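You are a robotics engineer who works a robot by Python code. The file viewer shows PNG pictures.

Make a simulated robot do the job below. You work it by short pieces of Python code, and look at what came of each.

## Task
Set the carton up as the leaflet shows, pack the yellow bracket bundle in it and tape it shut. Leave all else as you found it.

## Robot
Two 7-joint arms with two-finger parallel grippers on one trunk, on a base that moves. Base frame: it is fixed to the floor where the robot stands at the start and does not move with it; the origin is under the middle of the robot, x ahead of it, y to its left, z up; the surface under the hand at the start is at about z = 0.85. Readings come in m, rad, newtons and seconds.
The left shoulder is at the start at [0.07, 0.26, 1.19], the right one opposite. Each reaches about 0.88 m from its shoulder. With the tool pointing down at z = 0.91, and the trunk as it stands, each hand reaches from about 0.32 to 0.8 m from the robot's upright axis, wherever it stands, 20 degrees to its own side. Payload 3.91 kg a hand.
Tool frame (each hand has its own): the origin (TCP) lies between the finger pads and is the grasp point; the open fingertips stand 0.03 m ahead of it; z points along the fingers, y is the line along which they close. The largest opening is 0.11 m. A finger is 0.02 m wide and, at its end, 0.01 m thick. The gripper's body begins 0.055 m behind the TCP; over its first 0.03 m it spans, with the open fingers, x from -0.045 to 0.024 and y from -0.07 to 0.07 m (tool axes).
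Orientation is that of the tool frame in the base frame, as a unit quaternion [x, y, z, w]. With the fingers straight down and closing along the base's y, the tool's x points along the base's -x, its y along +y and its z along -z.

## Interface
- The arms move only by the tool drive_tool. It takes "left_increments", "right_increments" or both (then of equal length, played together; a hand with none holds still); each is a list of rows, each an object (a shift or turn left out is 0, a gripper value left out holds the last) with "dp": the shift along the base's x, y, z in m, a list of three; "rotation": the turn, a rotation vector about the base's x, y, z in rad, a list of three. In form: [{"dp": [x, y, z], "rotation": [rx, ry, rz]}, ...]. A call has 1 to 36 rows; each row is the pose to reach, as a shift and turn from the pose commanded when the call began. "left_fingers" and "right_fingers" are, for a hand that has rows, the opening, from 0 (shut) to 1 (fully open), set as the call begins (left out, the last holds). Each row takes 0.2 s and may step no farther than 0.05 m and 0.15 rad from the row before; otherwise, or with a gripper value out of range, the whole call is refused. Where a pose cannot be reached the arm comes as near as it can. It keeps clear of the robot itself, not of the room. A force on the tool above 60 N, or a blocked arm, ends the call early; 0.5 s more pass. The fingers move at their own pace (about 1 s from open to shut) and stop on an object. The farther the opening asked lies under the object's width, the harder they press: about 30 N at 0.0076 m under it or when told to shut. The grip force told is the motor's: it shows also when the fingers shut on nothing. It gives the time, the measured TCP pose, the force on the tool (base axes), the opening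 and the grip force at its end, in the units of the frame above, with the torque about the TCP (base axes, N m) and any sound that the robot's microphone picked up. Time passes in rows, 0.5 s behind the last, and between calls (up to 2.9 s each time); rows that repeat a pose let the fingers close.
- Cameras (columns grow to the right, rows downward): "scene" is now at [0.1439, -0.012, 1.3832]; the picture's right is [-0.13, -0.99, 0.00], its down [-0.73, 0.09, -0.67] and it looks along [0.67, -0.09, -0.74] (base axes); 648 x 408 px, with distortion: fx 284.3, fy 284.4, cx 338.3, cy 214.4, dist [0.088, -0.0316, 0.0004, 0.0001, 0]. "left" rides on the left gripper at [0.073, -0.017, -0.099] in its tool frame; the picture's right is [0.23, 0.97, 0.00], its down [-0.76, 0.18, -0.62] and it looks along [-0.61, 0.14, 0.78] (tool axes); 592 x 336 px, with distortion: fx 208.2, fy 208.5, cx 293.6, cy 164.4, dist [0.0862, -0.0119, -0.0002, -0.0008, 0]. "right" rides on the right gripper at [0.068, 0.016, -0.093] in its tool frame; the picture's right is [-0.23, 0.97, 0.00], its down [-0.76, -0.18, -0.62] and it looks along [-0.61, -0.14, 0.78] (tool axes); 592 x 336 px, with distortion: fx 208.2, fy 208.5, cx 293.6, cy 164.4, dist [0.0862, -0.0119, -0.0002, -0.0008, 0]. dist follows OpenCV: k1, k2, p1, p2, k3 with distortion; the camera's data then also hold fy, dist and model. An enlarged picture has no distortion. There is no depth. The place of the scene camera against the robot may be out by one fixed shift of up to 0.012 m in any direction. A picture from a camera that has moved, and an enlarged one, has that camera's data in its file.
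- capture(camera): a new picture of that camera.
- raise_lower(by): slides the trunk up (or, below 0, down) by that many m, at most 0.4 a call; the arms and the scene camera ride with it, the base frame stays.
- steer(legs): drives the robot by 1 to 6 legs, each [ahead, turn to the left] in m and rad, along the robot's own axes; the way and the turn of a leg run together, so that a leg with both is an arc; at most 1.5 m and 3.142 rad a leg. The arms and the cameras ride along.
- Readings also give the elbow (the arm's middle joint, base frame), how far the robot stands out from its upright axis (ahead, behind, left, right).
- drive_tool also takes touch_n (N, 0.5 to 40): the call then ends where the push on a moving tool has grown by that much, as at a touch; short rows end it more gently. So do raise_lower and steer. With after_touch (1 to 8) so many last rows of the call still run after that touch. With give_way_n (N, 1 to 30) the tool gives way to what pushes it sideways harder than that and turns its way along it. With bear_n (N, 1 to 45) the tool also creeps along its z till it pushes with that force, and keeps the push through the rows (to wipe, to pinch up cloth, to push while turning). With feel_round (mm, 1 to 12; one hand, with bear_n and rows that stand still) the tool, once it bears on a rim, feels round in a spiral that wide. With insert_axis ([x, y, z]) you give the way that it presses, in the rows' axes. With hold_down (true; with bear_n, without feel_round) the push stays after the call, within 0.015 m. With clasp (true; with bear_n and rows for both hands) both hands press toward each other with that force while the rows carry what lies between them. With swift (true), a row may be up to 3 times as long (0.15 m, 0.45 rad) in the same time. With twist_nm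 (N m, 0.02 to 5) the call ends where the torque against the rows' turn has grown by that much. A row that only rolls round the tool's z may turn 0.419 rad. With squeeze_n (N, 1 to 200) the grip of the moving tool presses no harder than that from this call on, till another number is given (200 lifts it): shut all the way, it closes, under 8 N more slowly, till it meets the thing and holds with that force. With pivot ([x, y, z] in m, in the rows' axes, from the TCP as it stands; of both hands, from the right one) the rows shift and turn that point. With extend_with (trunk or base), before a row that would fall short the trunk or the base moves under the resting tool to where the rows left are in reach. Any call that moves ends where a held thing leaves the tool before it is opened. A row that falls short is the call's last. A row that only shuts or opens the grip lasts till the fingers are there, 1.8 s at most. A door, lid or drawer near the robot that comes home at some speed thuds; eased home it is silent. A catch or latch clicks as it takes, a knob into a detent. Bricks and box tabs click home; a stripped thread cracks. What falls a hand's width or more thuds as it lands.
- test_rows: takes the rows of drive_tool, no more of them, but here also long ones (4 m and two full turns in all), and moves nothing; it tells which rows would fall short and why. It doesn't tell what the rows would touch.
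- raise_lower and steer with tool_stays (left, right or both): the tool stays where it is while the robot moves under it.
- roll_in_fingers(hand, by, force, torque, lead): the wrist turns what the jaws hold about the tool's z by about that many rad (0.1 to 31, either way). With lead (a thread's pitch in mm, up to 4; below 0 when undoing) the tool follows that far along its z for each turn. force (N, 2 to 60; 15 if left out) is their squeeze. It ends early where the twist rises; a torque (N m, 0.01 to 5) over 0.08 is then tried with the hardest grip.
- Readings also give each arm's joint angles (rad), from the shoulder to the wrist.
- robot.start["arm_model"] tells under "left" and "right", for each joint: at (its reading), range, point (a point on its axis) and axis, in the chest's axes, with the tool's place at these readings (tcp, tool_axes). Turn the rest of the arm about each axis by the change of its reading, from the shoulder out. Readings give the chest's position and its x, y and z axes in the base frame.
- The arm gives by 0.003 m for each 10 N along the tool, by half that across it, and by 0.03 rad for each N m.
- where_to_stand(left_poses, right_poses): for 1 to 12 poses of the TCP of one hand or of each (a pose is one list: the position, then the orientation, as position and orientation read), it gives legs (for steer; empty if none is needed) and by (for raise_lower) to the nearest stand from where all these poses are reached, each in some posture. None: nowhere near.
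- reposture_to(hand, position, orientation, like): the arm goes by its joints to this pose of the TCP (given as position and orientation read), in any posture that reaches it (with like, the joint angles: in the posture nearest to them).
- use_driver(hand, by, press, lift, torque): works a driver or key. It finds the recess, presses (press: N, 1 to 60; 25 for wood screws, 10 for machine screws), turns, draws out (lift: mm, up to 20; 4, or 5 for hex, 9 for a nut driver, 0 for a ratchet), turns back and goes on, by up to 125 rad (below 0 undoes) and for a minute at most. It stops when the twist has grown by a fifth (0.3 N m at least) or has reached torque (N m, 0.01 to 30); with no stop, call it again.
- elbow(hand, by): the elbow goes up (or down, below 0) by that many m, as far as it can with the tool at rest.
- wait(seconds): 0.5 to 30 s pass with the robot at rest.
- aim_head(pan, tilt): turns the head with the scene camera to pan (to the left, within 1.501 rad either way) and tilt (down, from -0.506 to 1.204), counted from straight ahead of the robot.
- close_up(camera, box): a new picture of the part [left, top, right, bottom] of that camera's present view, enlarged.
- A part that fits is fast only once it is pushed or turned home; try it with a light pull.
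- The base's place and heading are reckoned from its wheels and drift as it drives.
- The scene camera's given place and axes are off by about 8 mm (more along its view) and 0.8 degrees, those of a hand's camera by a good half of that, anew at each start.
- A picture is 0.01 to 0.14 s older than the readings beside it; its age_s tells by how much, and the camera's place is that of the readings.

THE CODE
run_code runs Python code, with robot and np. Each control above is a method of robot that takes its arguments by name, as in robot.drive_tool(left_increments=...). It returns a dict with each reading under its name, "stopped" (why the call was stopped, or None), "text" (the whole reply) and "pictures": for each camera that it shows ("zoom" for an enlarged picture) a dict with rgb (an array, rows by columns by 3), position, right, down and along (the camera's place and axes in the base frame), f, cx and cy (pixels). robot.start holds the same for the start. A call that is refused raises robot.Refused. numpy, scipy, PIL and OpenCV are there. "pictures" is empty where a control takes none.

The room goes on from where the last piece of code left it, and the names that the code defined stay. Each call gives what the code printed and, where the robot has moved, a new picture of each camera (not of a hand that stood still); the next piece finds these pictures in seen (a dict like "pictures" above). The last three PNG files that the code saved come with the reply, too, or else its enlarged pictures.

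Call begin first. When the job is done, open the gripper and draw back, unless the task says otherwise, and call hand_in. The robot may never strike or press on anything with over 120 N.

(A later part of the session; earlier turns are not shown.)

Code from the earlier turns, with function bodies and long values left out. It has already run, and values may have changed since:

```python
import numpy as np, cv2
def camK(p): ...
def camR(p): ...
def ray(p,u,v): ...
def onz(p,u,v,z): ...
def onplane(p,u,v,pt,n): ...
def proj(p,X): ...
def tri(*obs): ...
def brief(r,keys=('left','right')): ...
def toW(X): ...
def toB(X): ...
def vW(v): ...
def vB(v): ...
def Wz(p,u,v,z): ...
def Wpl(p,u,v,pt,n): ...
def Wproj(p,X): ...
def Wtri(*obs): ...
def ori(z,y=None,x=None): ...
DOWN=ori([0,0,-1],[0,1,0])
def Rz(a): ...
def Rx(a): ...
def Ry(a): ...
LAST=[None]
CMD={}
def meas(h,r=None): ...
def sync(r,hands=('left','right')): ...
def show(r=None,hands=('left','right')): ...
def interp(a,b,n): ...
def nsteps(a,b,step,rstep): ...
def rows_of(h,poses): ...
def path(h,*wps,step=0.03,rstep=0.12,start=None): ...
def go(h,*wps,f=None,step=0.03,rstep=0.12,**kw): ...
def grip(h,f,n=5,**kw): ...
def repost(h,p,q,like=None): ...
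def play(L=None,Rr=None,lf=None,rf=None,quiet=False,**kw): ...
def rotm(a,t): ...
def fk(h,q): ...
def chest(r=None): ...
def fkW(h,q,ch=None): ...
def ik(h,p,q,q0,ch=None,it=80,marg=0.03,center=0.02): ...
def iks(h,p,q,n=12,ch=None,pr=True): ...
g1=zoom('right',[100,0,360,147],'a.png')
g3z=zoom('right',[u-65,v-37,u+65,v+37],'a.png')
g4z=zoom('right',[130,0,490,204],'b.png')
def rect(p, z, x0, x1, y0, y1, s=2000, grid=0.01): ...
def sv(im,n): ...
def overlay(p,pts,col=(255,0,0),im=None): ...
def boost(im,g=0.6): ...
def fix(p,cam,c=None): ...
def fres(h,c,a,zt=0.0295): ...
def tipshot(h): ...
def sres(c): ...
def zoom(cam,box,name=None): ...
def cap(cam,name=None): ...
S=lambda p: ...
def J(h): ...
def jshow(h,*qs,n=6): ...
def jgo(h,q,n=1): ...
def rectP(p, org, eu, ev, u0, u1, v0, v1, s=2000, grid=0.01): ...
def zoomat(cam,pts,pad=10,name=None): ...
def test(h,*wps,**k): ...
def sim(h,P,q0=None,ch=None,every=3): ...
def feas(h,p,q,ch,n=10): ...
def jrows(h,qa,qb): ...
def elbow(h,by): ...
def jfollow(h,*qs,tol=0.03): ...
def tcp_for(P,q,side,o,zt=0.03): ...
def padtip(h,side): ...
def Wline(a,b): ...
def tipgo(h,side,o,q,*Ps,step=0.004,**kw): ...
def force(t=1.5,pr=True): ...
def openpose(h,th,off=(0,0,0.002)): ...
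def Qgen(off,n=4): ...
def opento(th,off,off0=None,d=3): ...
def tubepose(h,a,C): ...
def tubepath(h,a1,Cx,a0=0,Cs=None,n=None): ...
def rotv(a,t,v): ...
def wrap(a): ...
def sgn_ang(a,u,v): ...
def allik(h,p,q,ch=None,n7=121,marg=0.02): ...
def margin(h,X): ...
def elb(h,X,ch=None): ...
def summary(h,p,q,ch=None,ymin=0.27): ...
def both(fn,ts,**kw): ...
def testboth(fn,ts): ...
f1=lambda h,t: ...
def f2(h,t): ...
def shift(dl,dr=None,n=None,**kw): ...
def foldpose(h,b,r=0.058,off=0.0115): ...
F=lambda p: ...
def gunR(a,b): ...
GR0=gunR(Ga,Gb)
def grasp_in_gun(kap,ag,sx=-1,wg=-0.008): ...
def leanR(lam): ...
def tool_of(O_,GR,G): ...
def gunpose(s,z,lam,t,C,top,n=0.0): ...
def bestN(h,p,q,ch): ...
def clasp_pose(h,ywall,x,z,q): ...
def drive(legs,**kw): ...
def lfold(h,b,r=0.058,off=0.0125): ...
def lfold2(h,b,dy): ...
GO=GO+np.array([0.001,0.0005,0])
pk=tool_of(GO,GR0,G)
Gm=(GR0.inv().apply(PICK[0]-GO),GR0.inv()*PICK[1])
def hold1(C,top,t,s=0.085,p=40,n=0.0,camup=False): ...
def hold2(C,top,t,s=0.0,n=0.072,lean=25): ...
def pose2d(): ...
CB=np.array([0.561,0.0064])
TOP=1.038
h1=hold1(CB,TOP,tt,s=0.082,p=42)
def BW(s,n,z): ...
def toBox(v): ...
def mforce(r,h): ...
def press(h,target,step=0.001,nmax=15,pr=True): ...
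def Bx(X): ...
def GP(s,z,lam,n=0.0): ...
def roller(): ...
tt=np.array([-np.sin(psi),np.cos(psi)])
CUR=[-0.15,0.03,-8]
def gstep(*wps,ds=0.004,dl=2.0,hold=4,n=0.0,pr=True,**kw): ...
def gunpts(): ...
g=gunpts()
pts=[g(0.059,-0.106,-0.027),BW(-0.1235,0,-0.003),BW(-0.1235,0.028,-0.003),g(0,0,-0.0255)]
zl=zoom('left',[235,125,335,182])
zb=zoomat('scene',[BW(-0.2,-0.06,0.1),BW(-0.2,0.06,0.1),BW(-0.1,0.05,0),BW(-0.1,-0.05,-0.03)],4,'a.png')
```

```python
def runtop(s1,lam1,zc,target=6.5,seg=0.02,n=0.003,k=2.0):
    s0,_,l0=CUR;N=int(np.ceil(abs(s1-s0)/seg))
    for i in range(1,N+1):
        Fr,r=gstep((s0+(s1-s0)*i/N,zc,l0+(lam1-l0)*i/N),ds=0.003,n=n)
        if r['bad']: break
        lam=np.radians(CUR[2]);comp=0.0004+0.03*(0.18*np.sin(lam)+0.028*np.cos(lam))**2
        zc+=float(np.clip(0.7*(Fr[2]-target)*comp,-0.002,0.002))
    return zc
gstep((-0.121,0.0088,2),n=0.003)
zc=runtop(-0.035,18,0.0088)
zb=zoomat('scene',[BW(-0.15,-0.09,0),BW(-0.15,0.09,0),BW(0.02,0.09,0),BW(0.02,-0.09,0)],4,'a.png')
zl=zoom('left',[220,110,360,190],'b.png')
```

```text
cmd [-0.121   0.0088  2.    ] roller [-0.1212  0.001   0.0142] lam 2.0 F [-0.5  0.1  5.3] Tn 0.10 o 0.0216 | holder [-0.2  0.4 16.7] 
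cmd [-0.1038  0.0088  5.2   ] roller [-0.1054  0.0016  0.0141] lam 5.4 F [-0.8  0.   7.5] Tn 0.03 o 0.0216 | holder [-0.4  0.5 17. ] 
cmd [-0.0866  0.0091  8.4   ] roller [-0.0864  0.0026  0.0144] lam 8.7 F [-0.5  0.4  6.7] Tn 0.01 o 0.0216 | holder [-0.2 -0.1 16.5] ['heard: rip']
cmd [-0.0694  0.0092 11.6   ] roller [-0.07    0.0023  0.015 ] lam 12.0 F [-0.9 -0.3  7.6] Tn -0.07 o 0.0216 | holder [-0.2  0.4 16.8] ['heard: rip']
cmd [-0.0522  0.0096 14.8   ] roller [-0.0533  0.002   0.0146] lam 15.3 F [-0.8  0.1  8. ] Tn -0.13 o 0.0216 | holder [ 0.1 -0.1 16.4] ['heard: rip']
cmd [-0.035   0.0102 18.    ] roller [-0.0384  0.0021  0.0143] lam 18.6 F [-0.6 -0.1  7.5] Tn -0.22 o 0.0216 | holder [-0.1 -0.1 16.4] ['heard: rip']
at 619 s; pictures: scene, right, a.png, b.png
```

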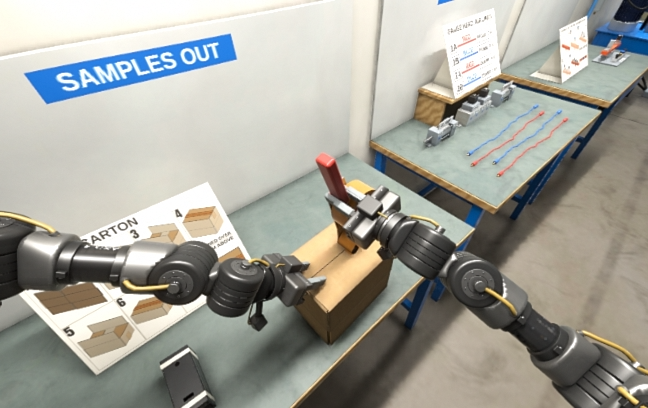

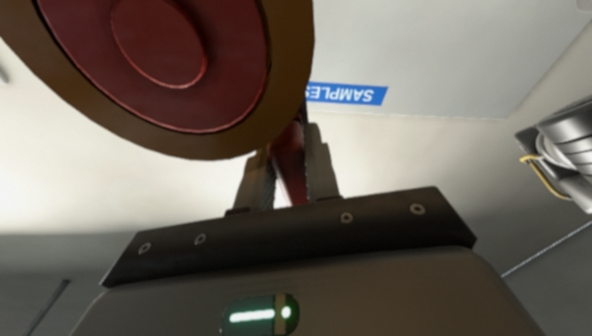

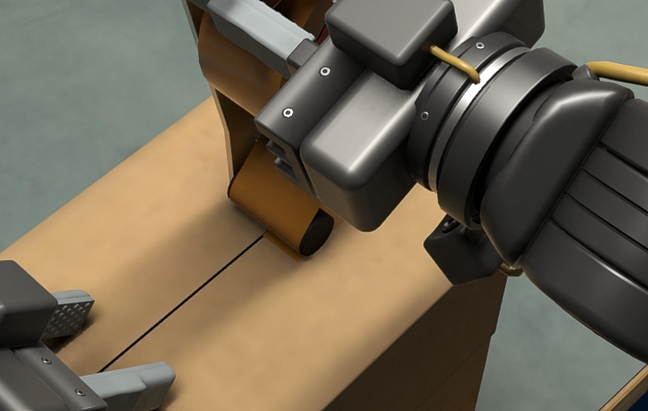

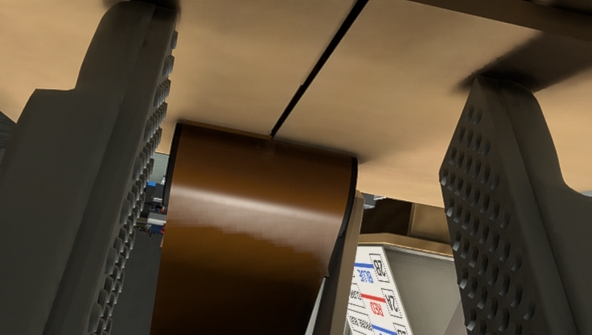

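```python
zc=runtop(0.025,20,zc,target=7)
print(summary('left',*CMD['left']))
h2=hold2(CB,TOP,tt,s=0.035,n=0.068,lean=32);print(h2[0],summary('left',*h2))
test('left',h1[0]+[0,0.02,0.025],(h1[0]+[0.08,0.06,0.05],h1[1]),(h2[0]+[0.02,0.0,0.04],h2[1]),h2)
```

```text
cmd [-0.015   0.0106 18.6667] roller [-0.0165  0.0023  0.0145] lam 19.2 F [-0.8  0.1  5.4] Tn -0.10 o 0.0216 | holder [-0.  -0.3 16.8] ['heard: rip']
cmd [ 0.005   0.0099 19.3333] roller [0.0034 0.0013 0.015 ] lam 19.9 F [-0.6 -0.   7.2] Tn -0.16 o 0.0216 | holder [-0.3  0.1 16.7] ['heard: rip']
cmd [ 0.025  0.01  20.   ] roller [0.0234 0.0027 0.0151] lam 20.5 F [-0.8 -0.3  7.3] Tn -0.25 o 0.0216 | holder [-0.4  0.2 16.6] ['heard: rip']
 N: ez[-0.36,-0.02] best m=0.51 ez=-0.31 j=[ 0.4  0.4 -0.7  2.  -0.9 -0.9  1.1]
[0.6337 0.0467 1.0687]  N: ez[-0.07,-0.01] best m=0.40 ez=-0.04 j=[ 1.5  0.  -2.2  0.7 -1.   0.9  0.1]
9 rows: every row is in reach
at 626 s; pictures: scene, right
```

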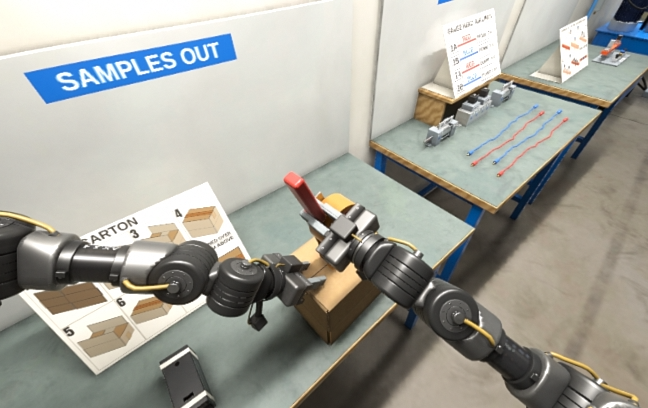

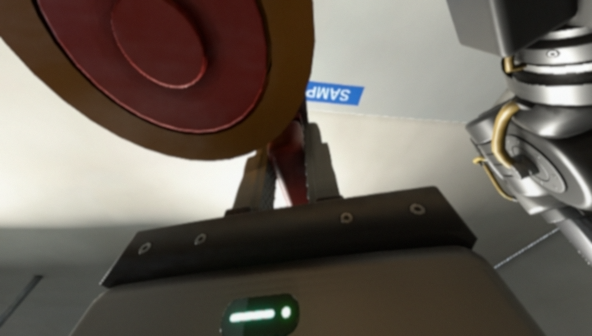

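```python
T3=np.array([tt[0],tt[1],0.]);W3=np.cross(T3,[0,0,1.]);UP=np.array([0,0,1.])
go('left',h1[0]+0.008*UP,step=0.002,quiet=True);gstep(tuple(CUR),n=0.003)
zl=zoom('left',[200,60,400,175],'a.png')
r=go('left',h1[0]+0.02*UP+0.03*T3,h1[0]+0.03*UP+0.04*T3+0.14*W3,(h2[0]+0.05*W3+0.05*UP+0.02*T3,h2[1]),h2[0]+0.012*UP,f=0.75,step=0.015,rstep=0.08)
gstep(tuple(CUR),n=0.003)
```

```text
cmd [ 0.025  0.01  20.   ] roller [0.0226 0.002  0.0145] lam 20.3 F [-0.4 -1.1  9.3] Tn -0.18 o 0.0216 | holder [ 0.1 -0.   0.2] 
t=638.3 stopped=None
left: p=[0.6335 0.0477 1.0842] z=[-0.53 -0.04 -0.85] y=[ 0.08 -1.    0.  ] F=[-0.4 -0.   0. ] T=[-0.   -0.02  0.02] open=0.0821 gf=0.0
    j=[1.618, 0.075, -2.34, 0.969, -0.665, 0.97, 0.449] el=[0.655 0.28  1.427]
cmd [ 0.025  0.01  20.   ] roller [0.0229 0.0033 0.0145] lam 20.3 F [ 0.  0. 10.] Tn -0.20 o 0.0216 | holder [-0.2 -0.2  0. ]
at 639 s; pictures: scene, left, a.png
```

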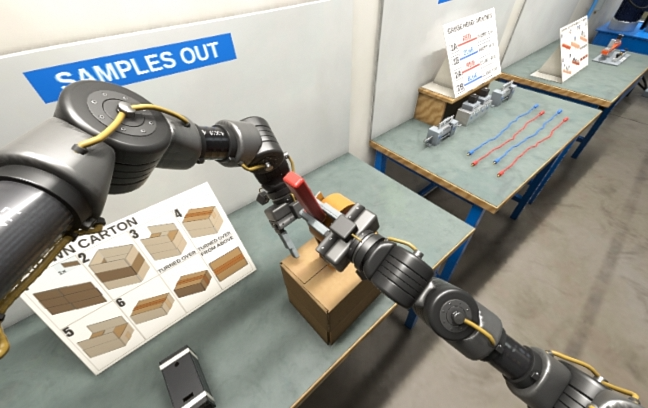

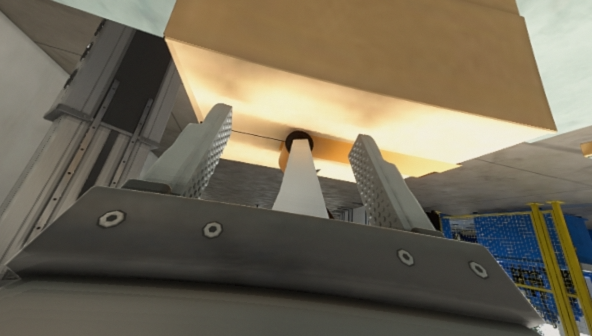

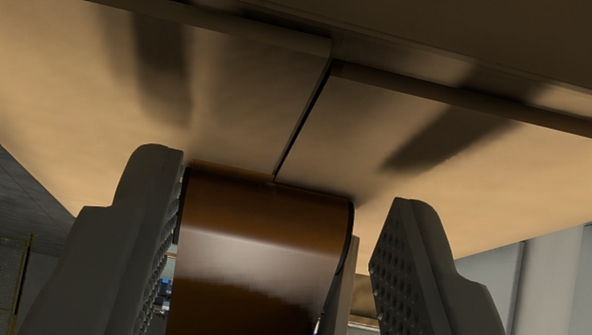

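```python
zl=zoom('left',[230,90,520,200],'a.png')
go('left',h2[0]+0.0,step=0.002,quiet=True)
press('left',12,0.0012)
zc=runtop(0.105,52,zc,target=5.5,seg=0.016)
zl=zoom('left',[100,20,420,200],'b.png')
```

```text
z 1.0732 F(s,n,z) [-0.2 -0.1  0.1]
  z 1.0706 F(s,n,z) [-0.1  0.3 -0.1]
  z 1.0705 F(s,n,z) [0.  0.1 0. ]
  z 1.07 F(s,n,z) [ 0.4 -0.   3.1]
  z 1.07 F(s,n,z) [0.1 0.5 3.8]
  z 1.0692 F(s,n,z) [ 2.2 -0.7  7.9]
  z 1.0691 F(s,n,z) [ 2.7 -0.5 10.2]
  z 1.0691 F(s,n,z) [ 2.7 -0.8 12.4]
cmd [ 0.041   0.0101 26.4   ] roller [0.0403 0.0019 0.0153] lam 26.9 F [-0.1  0.   5.7] Tn -0.15 o 0.0216 | holder [ 2.9 -0.5 12.6] ['heard: rip']
cmd [ 0.057   0.0102 32.8   ] roller [0.0548 0.0016 0.0148] lam 33.8 F [-0.5 -0.   6.7] Tn -0.31 o 0.0216 | holder [ 2.7 -0.2 12.2] 
cmd [ 0.073  0.011 39.2  ] roller [0.0734 0.0018 0.0163] lam 39.9 F [-0.3 -0.3  4.8] Tn -0.26 o 0.0216 | holder [ 2.8 -0.8 11.9] ['heard: rip']
cmd [ 0.089   0.0105 45.6   ] roller [0.086  0.002  0.0165] lam 46.7 F [-0.3 -0.5  6.3] Tn -0.56 o 0.0216 | holder [ 2.6 -0.5 12.2] ['heard: rip']
cmd [ 0.105   0.0111 52.    ] roller [0.1042 0.0008 0.0156] lam 53.0 F [-0.1 -0.4  6. ] Tn -0.52 o 0.0216 | holder [ 2.6 -0.3 11.9] ['heard: rip']
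at 661 s; pictures: scene, right, left, a.png, b.png
```

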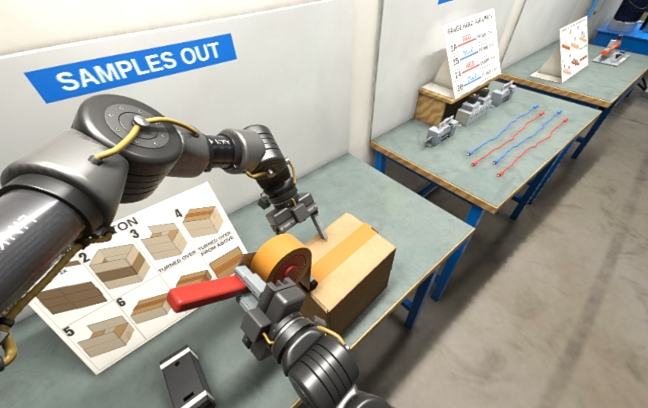

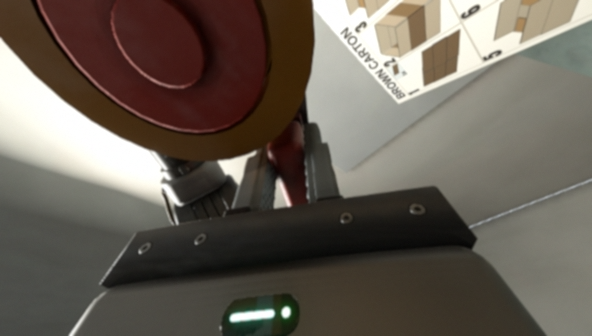

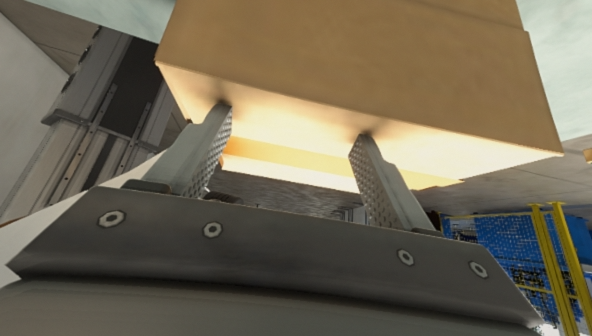

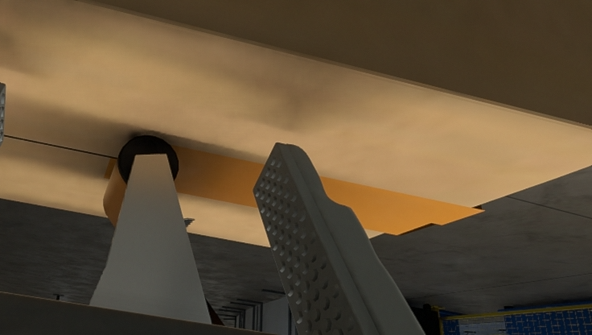

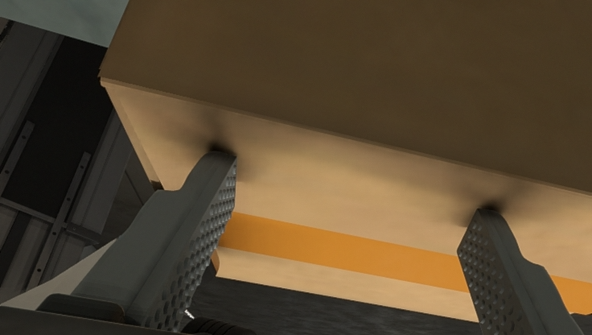

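```python
cs_,cz_=0.1165,-0.001
gstep((cs_,zc,56),ds=0.003,n=0.003)
rad=zc-cz_+0.0005
for th in (20,40,60,75,90):
    a=np.radians(th)
    for it in range(3):
        Fr,r=gstep((cs_+rad*np.sin(a),cz_+rad*np.cos(a),56),ds=0.002,n=0.003)
        fn=Fr[0]*np.sin(a)+Fr[2]*np.cos(a);rad+=float(np.clip(0.0005*(fn-4.5),-0.002,0.002))
        if 2.5<fn<8: break
    if r['bad']: break
print(rad)
```

```text
cmd [ 0.1165  0.0115 56.    ] roller [0.1139 0.0002 0.0157] lam 56.9 F [0.2 0.1 4.4] Tn -0.32 o 0.0216 | holder [ 2.3 -0.5 12.2] 
cmd [ 0.1209  0.0112 56.    ] roller [0.1206 0.0009 0.0152] lam 56.5 F [1.5 0.1 4.5] Tn -0.16 o 0.0216 | holder [ 1.7 -0.8 11.7] 
cmd [ 0.1249  0.009  56.    ] roller [0.1245 0.     0.0092] lam 55.8 F [ 0.4 -0.1  0.2] Tn 0.28 o 0.0216 | holder [ 3. -1. 13.] 
cmd [ 0.1236  0.0075 56.    ] roller [0.1249 0.0006 0.0091] lam 55.6 F [ 2.6 -0.3  1.6] Tn 0.39 o 0.0216 | holder [ 1.7 -0.7 12.3] 
cmd [ 0.1254  0.0041 56.    ] roller [0.1259 0.0008 0.009 ] lam 56.6 F [ 3.9 -0.   5.6] Tn -0.05 o 0.0216 | holder [ 1.2 -0.1 11.6] 
cmd [ 0.1273  0.0019 56.    ] roller [0.1291 0.0019 0.0014] lam 55.2 F [ 3.8 -0.   1.3] Tn 0.59 o 0.0216 | holder [ 1.  -0.6 12.1] ['heard: rip']
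cmd [ 0.1274 -0.001  56.    ] roller [ 0.1295  0.0015 -0.0009] lam 55.4 F [2.4 0.3 0.2] Tn 0.58 o 0.0216 | holder [ 1.5 -0.9 12.5] 
cmd [ 0.1263 -0.001  56.    ] roller [ 0.1291  0.0015 -0.0018] lam 54.9 F [3.7 0.1 0.5] Tn 0.68 o 0.0216 | holder [ 0.9 -0.9 12.2] 
0.009467017042892165
at 672 s; pictures: scene, right
```

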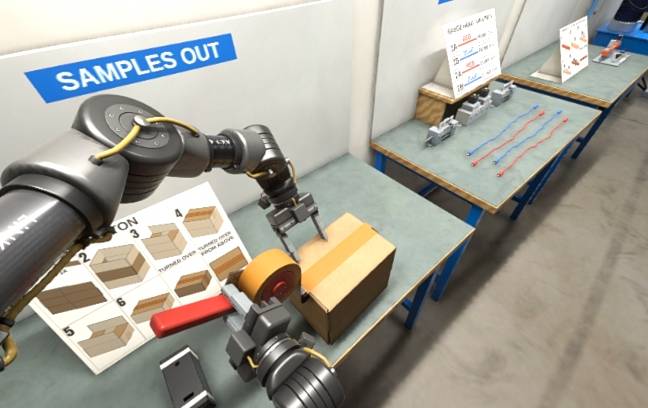

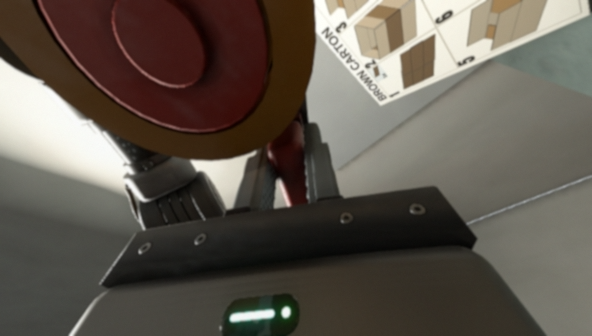

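```python
sc=0.1256
for z in (-0.012,-0.024,-0.036,-0.046,-0.056):
    Fr,r=gstep((sc,z,56),ds=0.002,n=0.003)
    sc+=float(np.clip(0.0005*(Fr[0]-4.5),-0.002,0.002))
    if r['bad']: break
zb=zoomat('scene',[BW(0.05,-0.09,0),BW(0.05,0.09,0),BW(0.2,0.09,-0.05),BW(0.13,-0.09,-0.1)],4,'a.png')
```

```text
cmd [ 0.1256 -0.012  56.    ] roller [ 0.1293  0.0023 -0.0128] lam 54.9 F [ 4.   0.1 -0.2] Tn 0.73 o 0.0216 | holder [ 0.1 -0.9 12.3] 
cmd [ 0.1253 -0.024  56.    ] roller [ 0.1283  0.0011 -0.0252] lam 54.8 F [4.3 0.4 0. ] Tn 0.84 o 0.0216 | holder [ 0.  -1.  11.9] ['heard: rip']
cmd [ 0.1252 -0.036  56.    ] roller [ 0.1291  0.0021 -0.0383] lam 54.8 F [3.8 0.2 0.4] Tn 0.74 o 0.0216 | holder [-0.3 -0.9 12.4] ['heard: rip']
cmd [ 0.1249 -0.046  56.    ] roller [ 0.1284  0.0019 -0.0492] lam 54.8 F [3.9 0.2 0.2] Tn 0.72 o 0.0216 | holder [-0.1 -1.  12. ] 
cmd [ 0.1246 -0.056  56.    ] roller [ 0.128   0.0024 -0.0582] lam 54.8 F [4.5 0.4 0.6] Tn 0.78 o 0.0216 | holder [-0.5 -1.1 12.2]
at 683 s; pictures: scene, right, a.png
```

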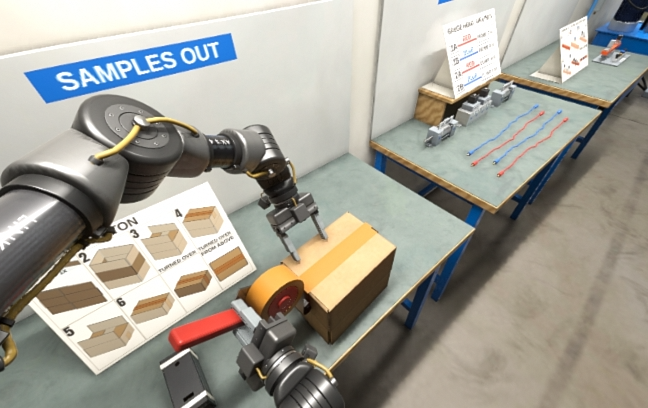

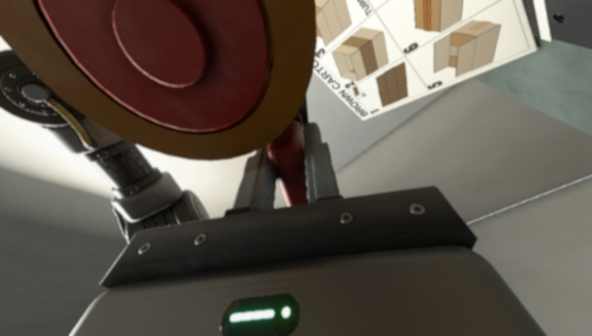

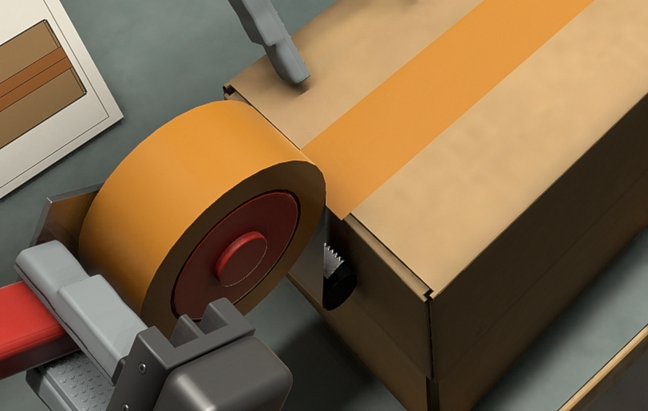

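```python
Fr,r=gstep((sc,-0.067,56),ds=0.002,n=0.003)
def blade_off(lam):
    l=np.radians(lam);return np.array([0.0123*np.sin(l)-0.0254*np.cos(l),0.0123*np.cos(l)+0.0254*np.sin(l)])
def cutpose(lam,sc,z0):
    if lam>=39: return (sc,z0,lam)
    d=blade_off(39)-blade_off(lam);return (sc+d[0],z0+d[1],lam)
for lam in (50,45,41,38,35,32):
    Fr,r=gstep(cutpose(lam,sc,-0.067),ds=0.002,dl=1,n=0.003)
    if 'heard' in r['text'] and any(w in r['text'].split('heard')[1][:30] for w in ('snap','cut','tear','click','crack')): break
    if np.linalg.norm(Fr)>9: break
zb=zoomat('scene',[BW(0.05,-0.09,0),BW(0.05,0.09,0),BW(0.2,0.09,-0.05),BW(0.13,-0.09,-0.1)],4,'a.png')
```

```text
cmd [ 0.1246 -0.067  56.    ] roller [ 0.1287  0.0019 -0.0697] lam 54.8 F [ 4.3 -0.2  0.8] Tn 0.76 o 0.0216 | holder [ 0.1 -0.6 12.1] 
cmd [ 0.1246 -0.067  50.    ] roller [ 0.1276  0.0015 -0.0688] lam 49.1 F [3.7 0.1 0.1] Tn 0.74 o 0.0216 | holder [ 0.  -1.  12.2] 
cmd [ 0.1246 -0.067  45.    ] roller [ 0.1283  0.0017 -0.0677] lam 44.1 F [ 3.7 -0.2  0.2] Tn 0.57 o 0.0216 | holder [-0.  -0.4 12.3] 
cmd [ 0.1246 -0.067  41.    ] roller [ 0.1304  0.0009 -0.0662] lam 39.9 F [ 7.8 -0.9  2.8] Tn 0.63 o 0.0216 | holder [-3.9  0.3 11.5] 
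cmd [ 0.125  -0.0668 38.    ] roller [ 0.1269  0.0014 -0.0651] lam 37.3 F [ 5.9 -2.2  2.8] Tn 0.57 o 0.0216 | holder [-3.8  1.4 11. ] 
cmd [ 0.1263 -0.0661 35.    ] roller [ 0.1325  0.0002 -0.0649] lam 34.0 F [ 8.5 -2.5  4.4] Tn 0.69 o 0.0216 | holder [-5.5  1.9 10.6]
at 694 s; pictures: scene, right, a.png
```

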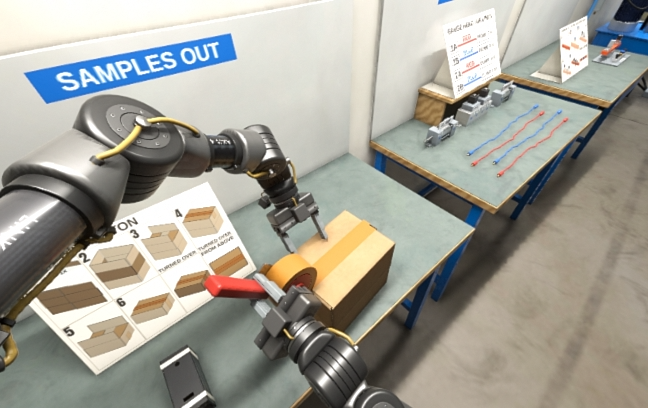

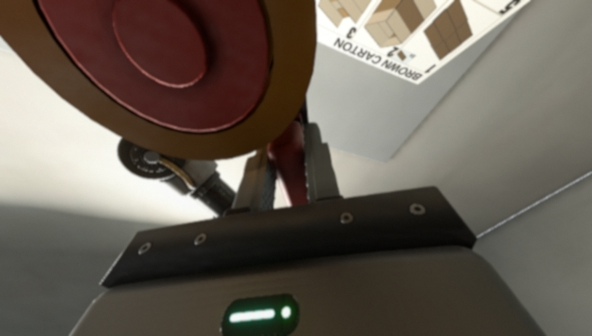

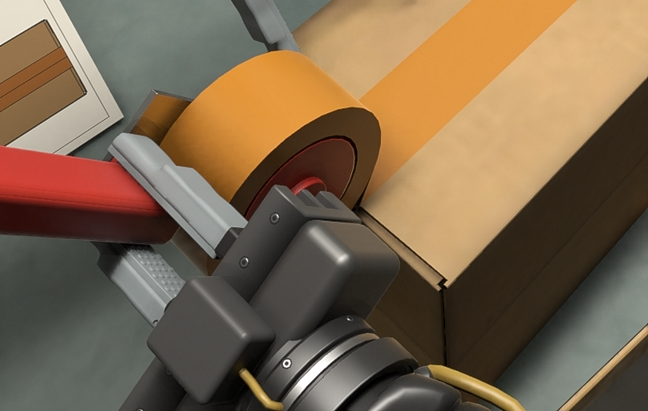

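```python
Fr,r=gstep((0.1265,-0.066,42),(0.127,-0.067,52),ds=0.002,dl=1.5,n=0.003)
zb=zoomat('scene',[BW(0.11,-0.05,0.0),BW(0.11,0.03,0.0),BW(0.15,0.0,-0.08),BW(0.13,-0.05,-0.09)],3);sv(boost(zb['rgb'],0.5),'a.png')
zb=zoomat('scene',[BW(-0.14,-0.09,0),BW(-0.14,0.09,0),BW(0.14,0.09,0),BW(0.13,-0.09,-0.19)],4);sv(overlay(zb,[BW(s,n,-0.002) for s in (-0.12,0.12) for n in (-0.086,0.086)]),'b.png')
```

```text
cmd [ 0.127 -0.067 52.   ] roller [ 0.1271 -0.0006 -0.0636] lam 52.1 F [ 0.1 -0.1 -0.1] Tn 0.26 o 0.0216 | holder [-1.6  0.4 12.3]
at 698 s; pictures: scene, right, a.png, b.png
```

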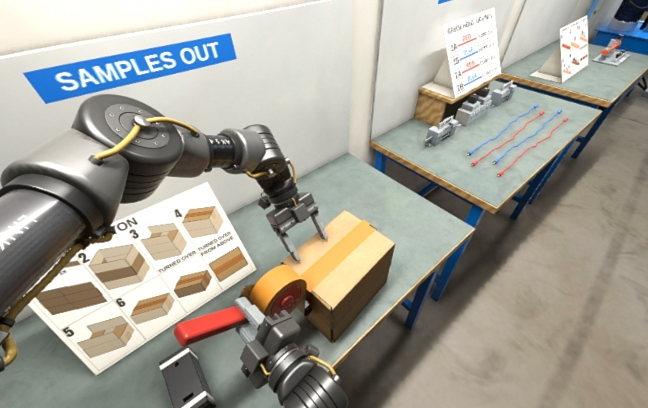

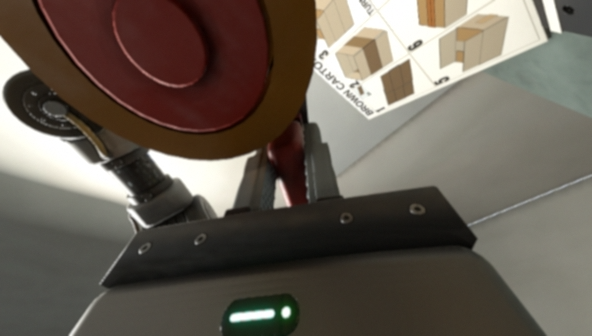

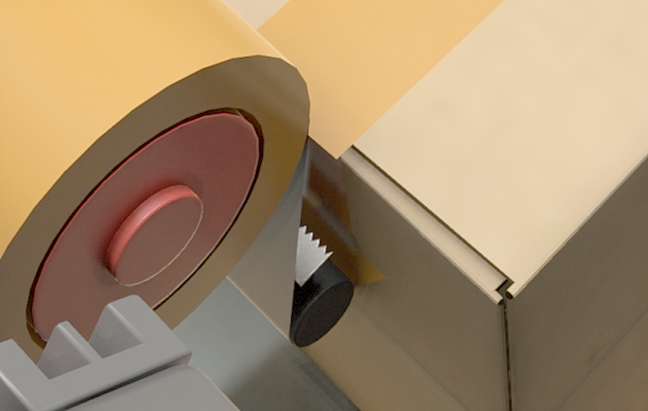

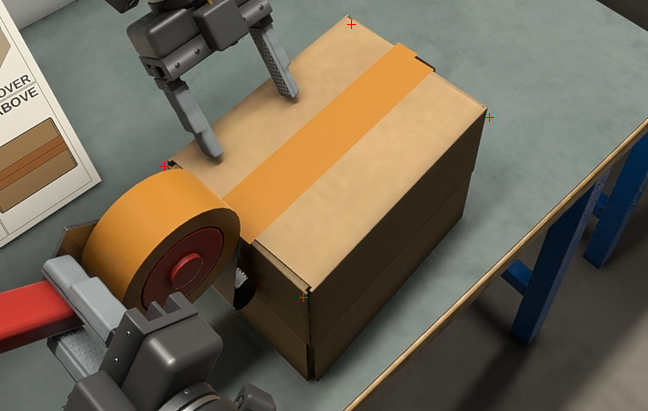

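```python
z=zoomat('scene',[BW(0.12,-0.045,-0.0),BW(0.12,-0.0,-0.02),BW(0.14,-0.02,-0.085),BW(0.12,-0.045,-0.085)],1);im=z['rgb'].astype(float)
sv((255*np.clip(im/110,0,1)**0.8).astype(np.uint8),'a.png')
cs={n:Wz(zb,*uv,1.036) for n,uv in dict(nl=(310,290),nr=(486,108),fl=(170,163),fr=(349,16)).items()};print({k:np.round(Bx(v),4) for k,v in cs.items()})
print(z['f'],z['rgb'].shape)
```

```text
{'nl': array([ 0.1124, -0.0858, -0.002 ]), 'nr': array([-0.1267, -0.0776, -0.002 ]), 'fl': array([ 0.1141,  0.0848, -0.002 ]), 'fr': array([-0.1272,  0.0958, -0.002 ])}
4295.6 (411, 648, 3)
at 698 s; pictures: a.png
```

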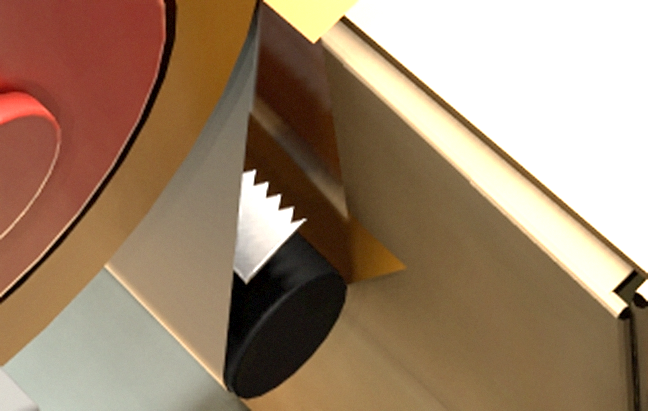

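```python
for uv in ((325,38),(345,215),(405,268),(350,283),(620,316),(315,42)):
    print(uv,[np.round(Bx(Wpl(z,*uv,BW(s,0,0),T3)),4) for s in (0.1165,0.121)])
g=gunpts();print('model roller end',Wproj(z,[g(0,0,-0.0255),g(0.0254,-0.0123,-0.0245)]),Bx(g(0.0254,-0.0123,-0.0245)))
```

```text
(325, 38) [array([ 0.1165, -0.0238, -0.0021]), array([ 0.121 , -0.0302,  0.0117])]
(345, 215) [array([ 0.1165, -0.0225, -0.0595]), array([ 0.121 , -0.0289, -0.0443])]
(405, 268) [array([ 0.1165, -0.0366, -0.0578]), array([ 0.121 , -0.0427, -0.0427])]
(350, 283) [array([ 0.1165, -0.0212, -0.0846]), array([ 0.121 , -0.0277, -0.0689])]
(620, 316) [array([ 0.1165, -0.086 , -0.0031]), array([ 0.121 , -0.091 ,  0.0107])]
(315, 42) [array([ 0.1165, -0.0211, -0.0066]), array([ 0.121 , -0.0275,  0.0073])]
model roller end [[312.077  287.4546]
 [322.7167 173.706 ]] [ 0.1213 -0.025  -0.0358]
at 698 s; pictures: none, as the robot has not moved
```

```python
def lever(Fr,r):
    lam=np.radians(CUR[2]);Tg=4.08*(0.05*np.sin(lam)+0.03*np.cos(lam));T=toBox(vW(r['right_ft_torque']))[1]-Tg
    rs=-(0.168*np.sin(lam));return (T-rs*Fr[2])/max(Fr[0],0.1)
Fr,r=gstep((0.129,-0.058,48),(0.131,-0.047,40),(0.136,-0.044,30),ds=0.002,dl=1.5,n=0.002)
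s=0.136
for k in range(14):
    s-=0.001
    Fr,r=gstep((s,-0.044,30),n=0.002)
    if Fr[0]>1.5: print('   lever',round(lever(Fr,r),3),'blade expected',round(0.168*np.cos(np.radians(30)),3))
    if 'heard' in r['text'] and 'rip' not in r['text'].split('heard')[1][:12]: break
    if Fr[0]>5: break
z=zoomat('scene',[BW(0.11,-0.05,0.0),BW(0.11,0.03,0.0),BW(0.15,0.0,-0.08),BW(0.13,-0.05,-0.09)],3);sv(boost(z['rgb'],0.5),'a.png')
```

```text
cmd [ 0.136 -0.044 30.   ] roller [ 0.1353  0.0006 -0.0416] lam 30.3 F [ 0.4  0.1 -0. ] Tn 0.22 o 0.0216 | holder [-1.3  0.4 12.3] 
cmd [ 0.135 -0.044 30.   ] roller [ 0.1338 -0.0011 -0.041 ] lam 30.3 F [ 0.4 -0.3  0.2] Tn 0.20 o 0.0216 | holder [-1.7  0.  12.3] 
cmd [ 0.134 -0.044 30.   ] roller [ 0.1318  0.0013 -0.0408] lam 30.3 F [-0.1  0.1  0. ] Tn 0.22 o 0.0216 | holder [-1.3  0.1 12.4] 
cmd [ 0.133 -0.044 30.   ] roller [ 0.1324  0.0002 -0.0411] lam 30.3 F [ 0.  -0.2  0.1] Tn 0.21 o 0.0216 | holder [-1.8  0.6 12.5] 
cmd [ 0.132 -0.044 30.   ] roller [ 0.132   0.0003 -0.0407] lam 30.3 F [-0.   0.2 -0. ] Tn 0.24 o 0.0216 | holder [-1.5  0.4 12.4] 
cmd [ 0.131 -0.044 30.   ] roller [ 0.1301  0.0003 -0.0416] lam 30.3 F [0.3 0.3 0.1] Tn 0.20 o 0.0216 | holder [-1.6  0.4 12.3] 
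cmd [ 0.13  -0.044 30.   ] roller [ 0.1279  0.0018 -0.0418] lam 30.3 F [ 0.  -0.1 -0.2] Tn 0.22 o 0.0216 | holder [-1.6  0.2 12.3] 
cmd [ 0.129 -0.044 30.   ] roller [ 0.1277  0.001  -0.0408] lam 30.3 F [0.1 0.2 0.2] Tn 0.23 o 0.0216 | holder [-1.3  0.2 12.3] 
cmd [ 0.128 -0.044 30.   ] roller [ 0.1262  0.0014 -0.0423] lam 30.3 F [ 0.2  0.  -0.2] Tn 0.22 o 0.0216 | holder [-1.8  0.2 12.4] 
cmd [ 0.127 -0.044 30.   ] roller [ 0.1257  0.0016 -0.0421] lam 30.1 F [ 0.5 -0.1  0.1] Tn 0.31 o 0.0216 | holder [-1.9  0.2 12.3] 
cmd [ 0.126 -0.044 30.   ] roller [ 0.1268  0.0014 -0.0412] lam 29.9 F [ 1.6  0.  -0.4] Tn 0.43 o 0.0216 | holder [-2.1  0.  12.4] 
   lever 0.115 blade expected 0.145
cmd [ 0.125 -0.044 30.   ] roller [ 0.1266  0.0018 -0.0403] lam 29.5 F [ 2.4  0.1 -0.7] Tn 0.66 o 0.0216 | holder [-2.5  0.1 12.1] ['heard: snap']
   lever 0.161 blade expected 0.145
at 715 s; pictures: scene, right, a.png
```

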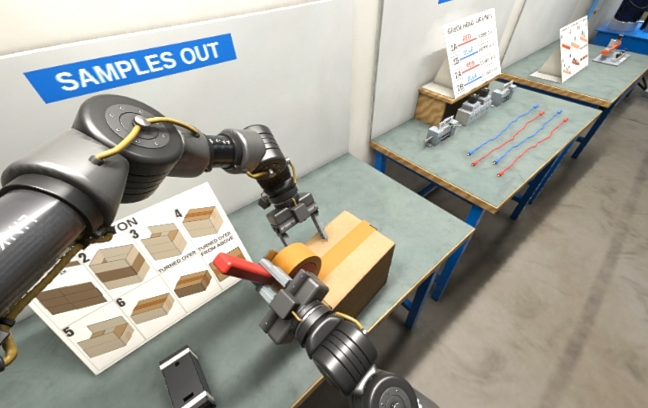

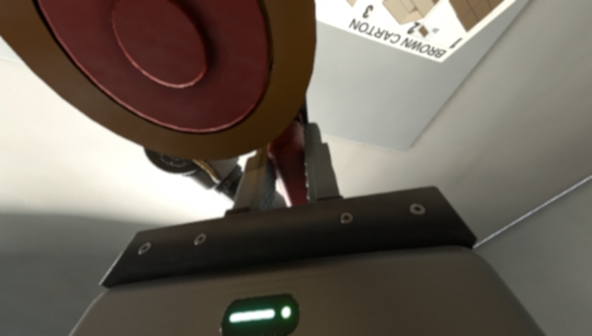

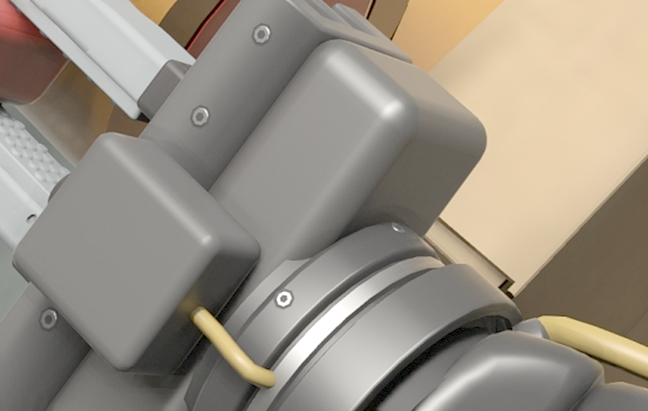

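```python
Fr,r=gstep((0.14,-0.044,32),ds=0.002,n=0.002)
Fr,r=gstep((0.17,-0.04,50),ds=0.004,n=0.002)
z=zoomat('scene',[BW(0.11,-0.06,0.0),BW(0.11,0.05,0.0),BW(0.18,0.0,-0.08),BW(0.12,-0.06,-0.11)],3);sv(boost(z['rgb'],0.5),'a.png')
```

```text
cmd [ 0.14  -0.044 32.   ] roller [ 0.1395  0.0009 -0.0412] lam 31.9 F [ 0.1 -0.  -0. ] Tn 0.22 o 0.0216 | holder [-1.4  0.8 12.5] 
cmd [ 0.17 -0.04 50.  ] roller [ 0.1692  0.0005 -0.0365] lam 50.4 F [-0.  -0.2  0.1] Tn 0.22 o 0.0216 | holder [-1.7 -0.  11.9]
at 720 s; pictures: scene, right, a.png
```

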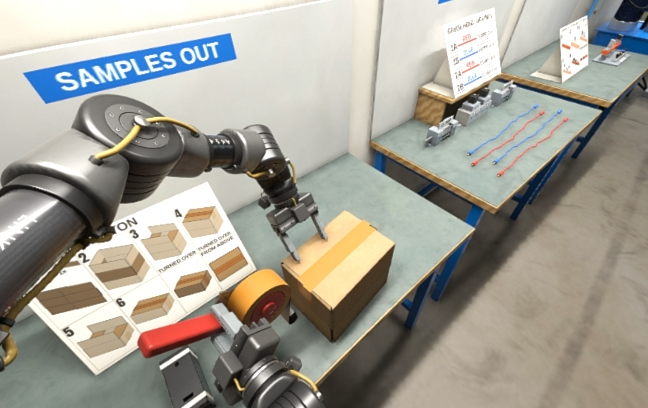

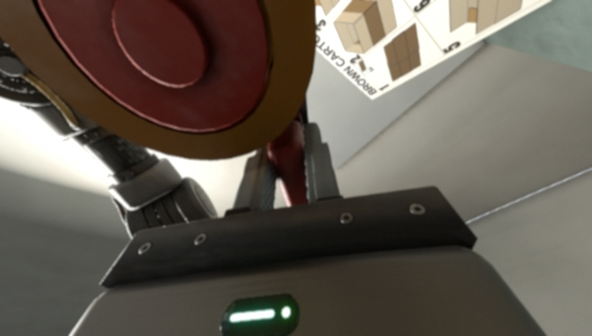

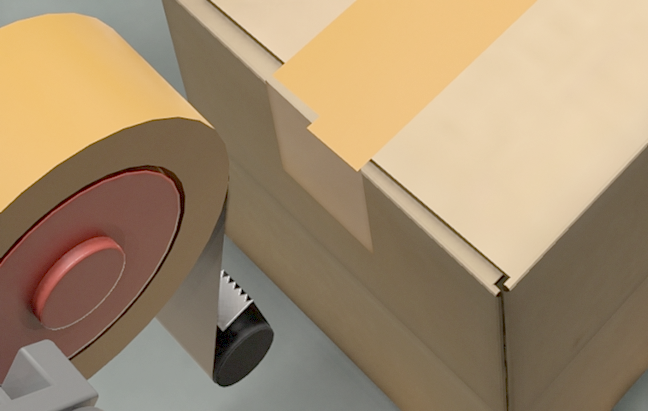

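```python
go('left',CMD['left'][0]+0.012*UP,step=0.002,quiet=True)
go('left',CMD['left'][0]+0.06*UP+0.02*W3,([0.70,0.26,1.22],Rz(-132)*DOWN),step=0.02)
Fr,r=gstep((0.17,0.05,40),(0.12,0.07,15),ds=0.015,dl=5,n=0.0)
P=path('right',GP(0.0,0.07,0,-0.1),GP(-0.15,0.06,0,-0.17),step=0.02);r=play(Rr=P)
g=gunpts()
z=zoomat('scene',[g(0.04,-0.04,0.03),g(-0.02,0.02,0.03),g(0.04,0.02,-0.03),g(-0.02,0.02,-0.03)],8);sv(boost(z['rgb'],0.6),'a.png')
zb=zoomat('scene',[BW(-0.14,-0.09,0),BW(-0.14,0.09,0),BW(0.14,0.09,0),BW(0.13,-0.09,-0.19)],4,'b.png')
```

```text
t=725.5 stopped=None
left: p=[0.6998 0.2597 1.2225] z=[ 0. -0. -1.] y=[ 0.74 -0.67  0.  ] F=[ 0.7 -0.6  0. ] T=[0.01 0.   0.  ] open=0.082 gf=0.1
    j=[2.084, 0.628, -2.18, 1.967, -1.143, 0.265, 1.278] el=[0.722 0.487 1.572]
cmd [ 0.12  0.07 15.  ] roller [ 0.1169 -0.002   0.0725] lam 15.4 F [ 0.   0.2 -0.2] Tn 0.12 o 0.0216 | holder [ 0.1  0.1 -0. ] 
t=734.7 stopped=None
right: p=[ 0.3947 -0.1828  1.2798] z=[ 1.    0.07 -0.  ] y=[-0.07  1.   -0.01] F=[-0.2  0.  -4. ] T=[0.08 0.02 0.01] open=0.0216 gf=29.6
    j=[0.616, 1.094, -0.82, 2.03, -0.059, 0.026, 1.157] el=[-0.108 -0.175  1.285]
at 735 s; pictures: scene, right, left, a.png, b.png
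```

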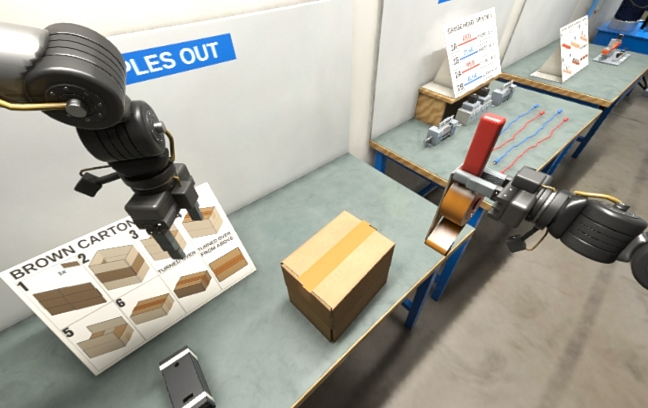

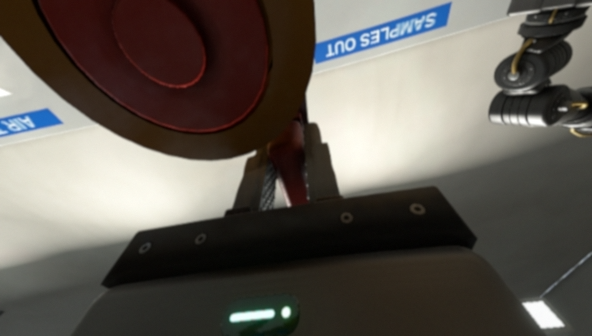

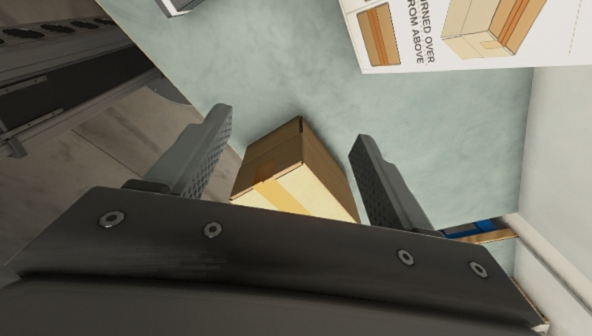

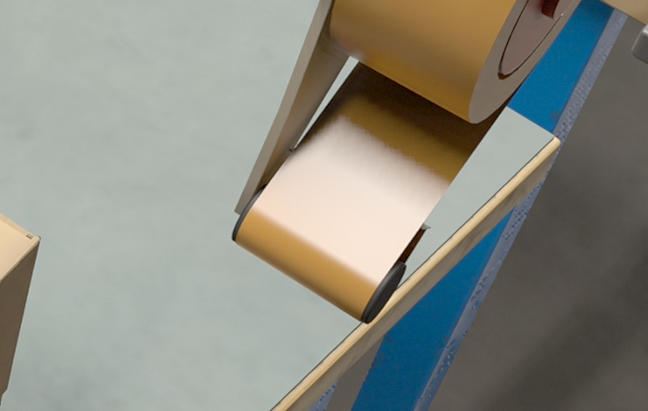

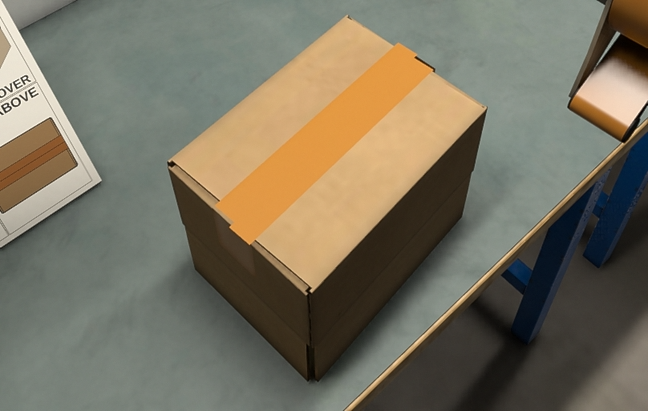

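```python
r=elbow('right',0.09);sync(r,('right',))
qflat=Rz(-41.4)*pk[1]
rr=test('right',([0.362,-0.088,1.27],qflat))
if 'short' not in rr['text']:
    r=go('right',([0.362,-0.088,1.27],qflat),step=0.02,rstep=0.08)
    x,y,hd=pose2d();print(x,y,hd)
    tgt=np.array([0.14,-0.004]);a=np.degrees(np.arctan2(tgt[1]-y,tgt[0]-x))
    drive([[0,np.radians(a-hd)],[np.hypot(tgt[0]-x,tgt[1]-y),0]]);x,y,hd=pose2d()
    drive([[0,np.radians(-1.0-hd)]]);x,y,hd=pose2d();print(x,y,hd)
    drive([[0.224-x,0]]);show()
```

```text
6 rows: every row is in reach
t=741.7 stopped=None
right: p=[ 0.3608 -0.0899  1.272 ] z=[ 0.    0.01 -1.  ] y=[-0.85  0.52  0.  ] F=[-1.4 -0.3 -3.7] T=[ 0.27 -0.04 -0.02] open=0.0216 gf=29.9
    j=[2.093, 0.497, -1.984, 1.986, -1.241, 0.363, 1.265] el=[ 0.141 -0.174  1.593]
0.14409308420285866 0.3883690037643424 -42.685355737246326
chest [ 0.1468 -0.006   1.4295] heading -90.14
chest [ 0.1479 -0.0063  1.429 ] heading -0.32
0.14836315452980614 -0.007182922661762659 -0.2864788975654119
chest [ 0.2247 -0.0069  1.4304] heading -0.33
t=759.0 stopped=None
left: p=[0.7204 0.2717 1.2214] z=[-0. -0. -1.] y=[ 1. -0. -0.] F=[-0.2  0.  -0.7] T=[0.01 0.01 0.01] open=0.082 gf=0.0
    j=[2.089, 0.62, -2.197, 1.962, -1.129, 0.271, 1.276] el=[0.585 0.452 1.574]
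right: p=[ 0.7048 -0.214   1.2703] z=[-0.  0. -1.] y=[-0.98 -0.18  0.  ] F=[-0.1  0.4 -4.1] T=[ 0.24  0.13 -0.03] open=0.0216 gf=29.8
    j=[2.093, 0.492, -1.983, 1.988, -1.246, 0.356, 1.272] el=[ 0.596 -0.424  1.595]
at 759 s; pictures: scene, right, left
```

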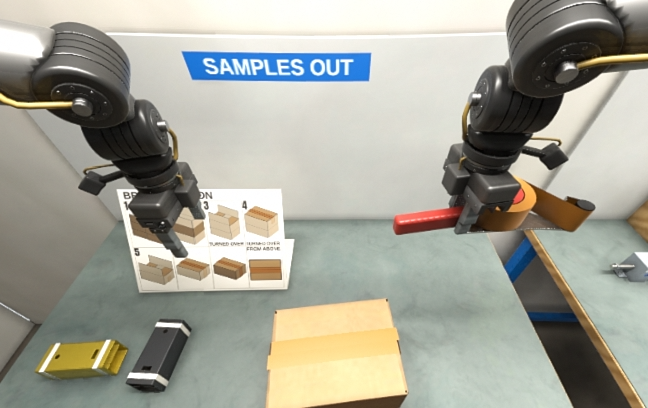

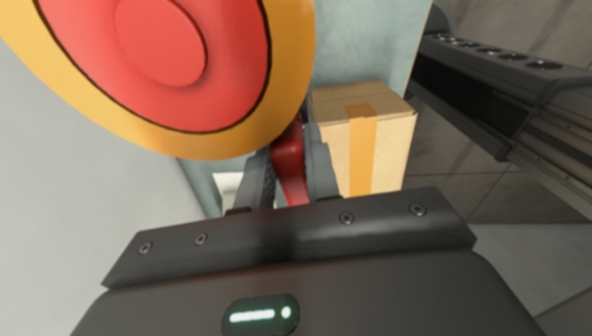

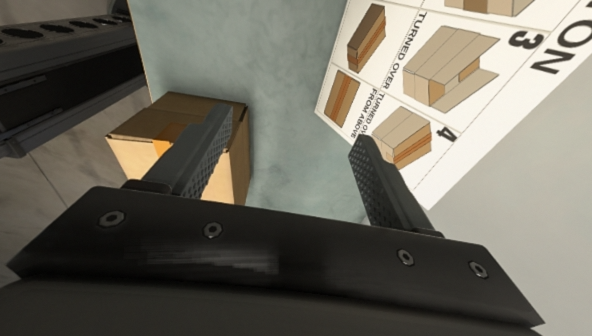

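```python
zl=zoomat('scene',[[0.78,0.6,0.85],[0.78,0.1,0.85],[0.85,0.1,0.92]],8,'a.png')
zr=zoom('right',[300,70,430,145],'b.png')
go('left',[0.66,0.29,1.22],quiet=True)
```

```text
at 760 s; pictures: scene, left, a.png, b.png
```

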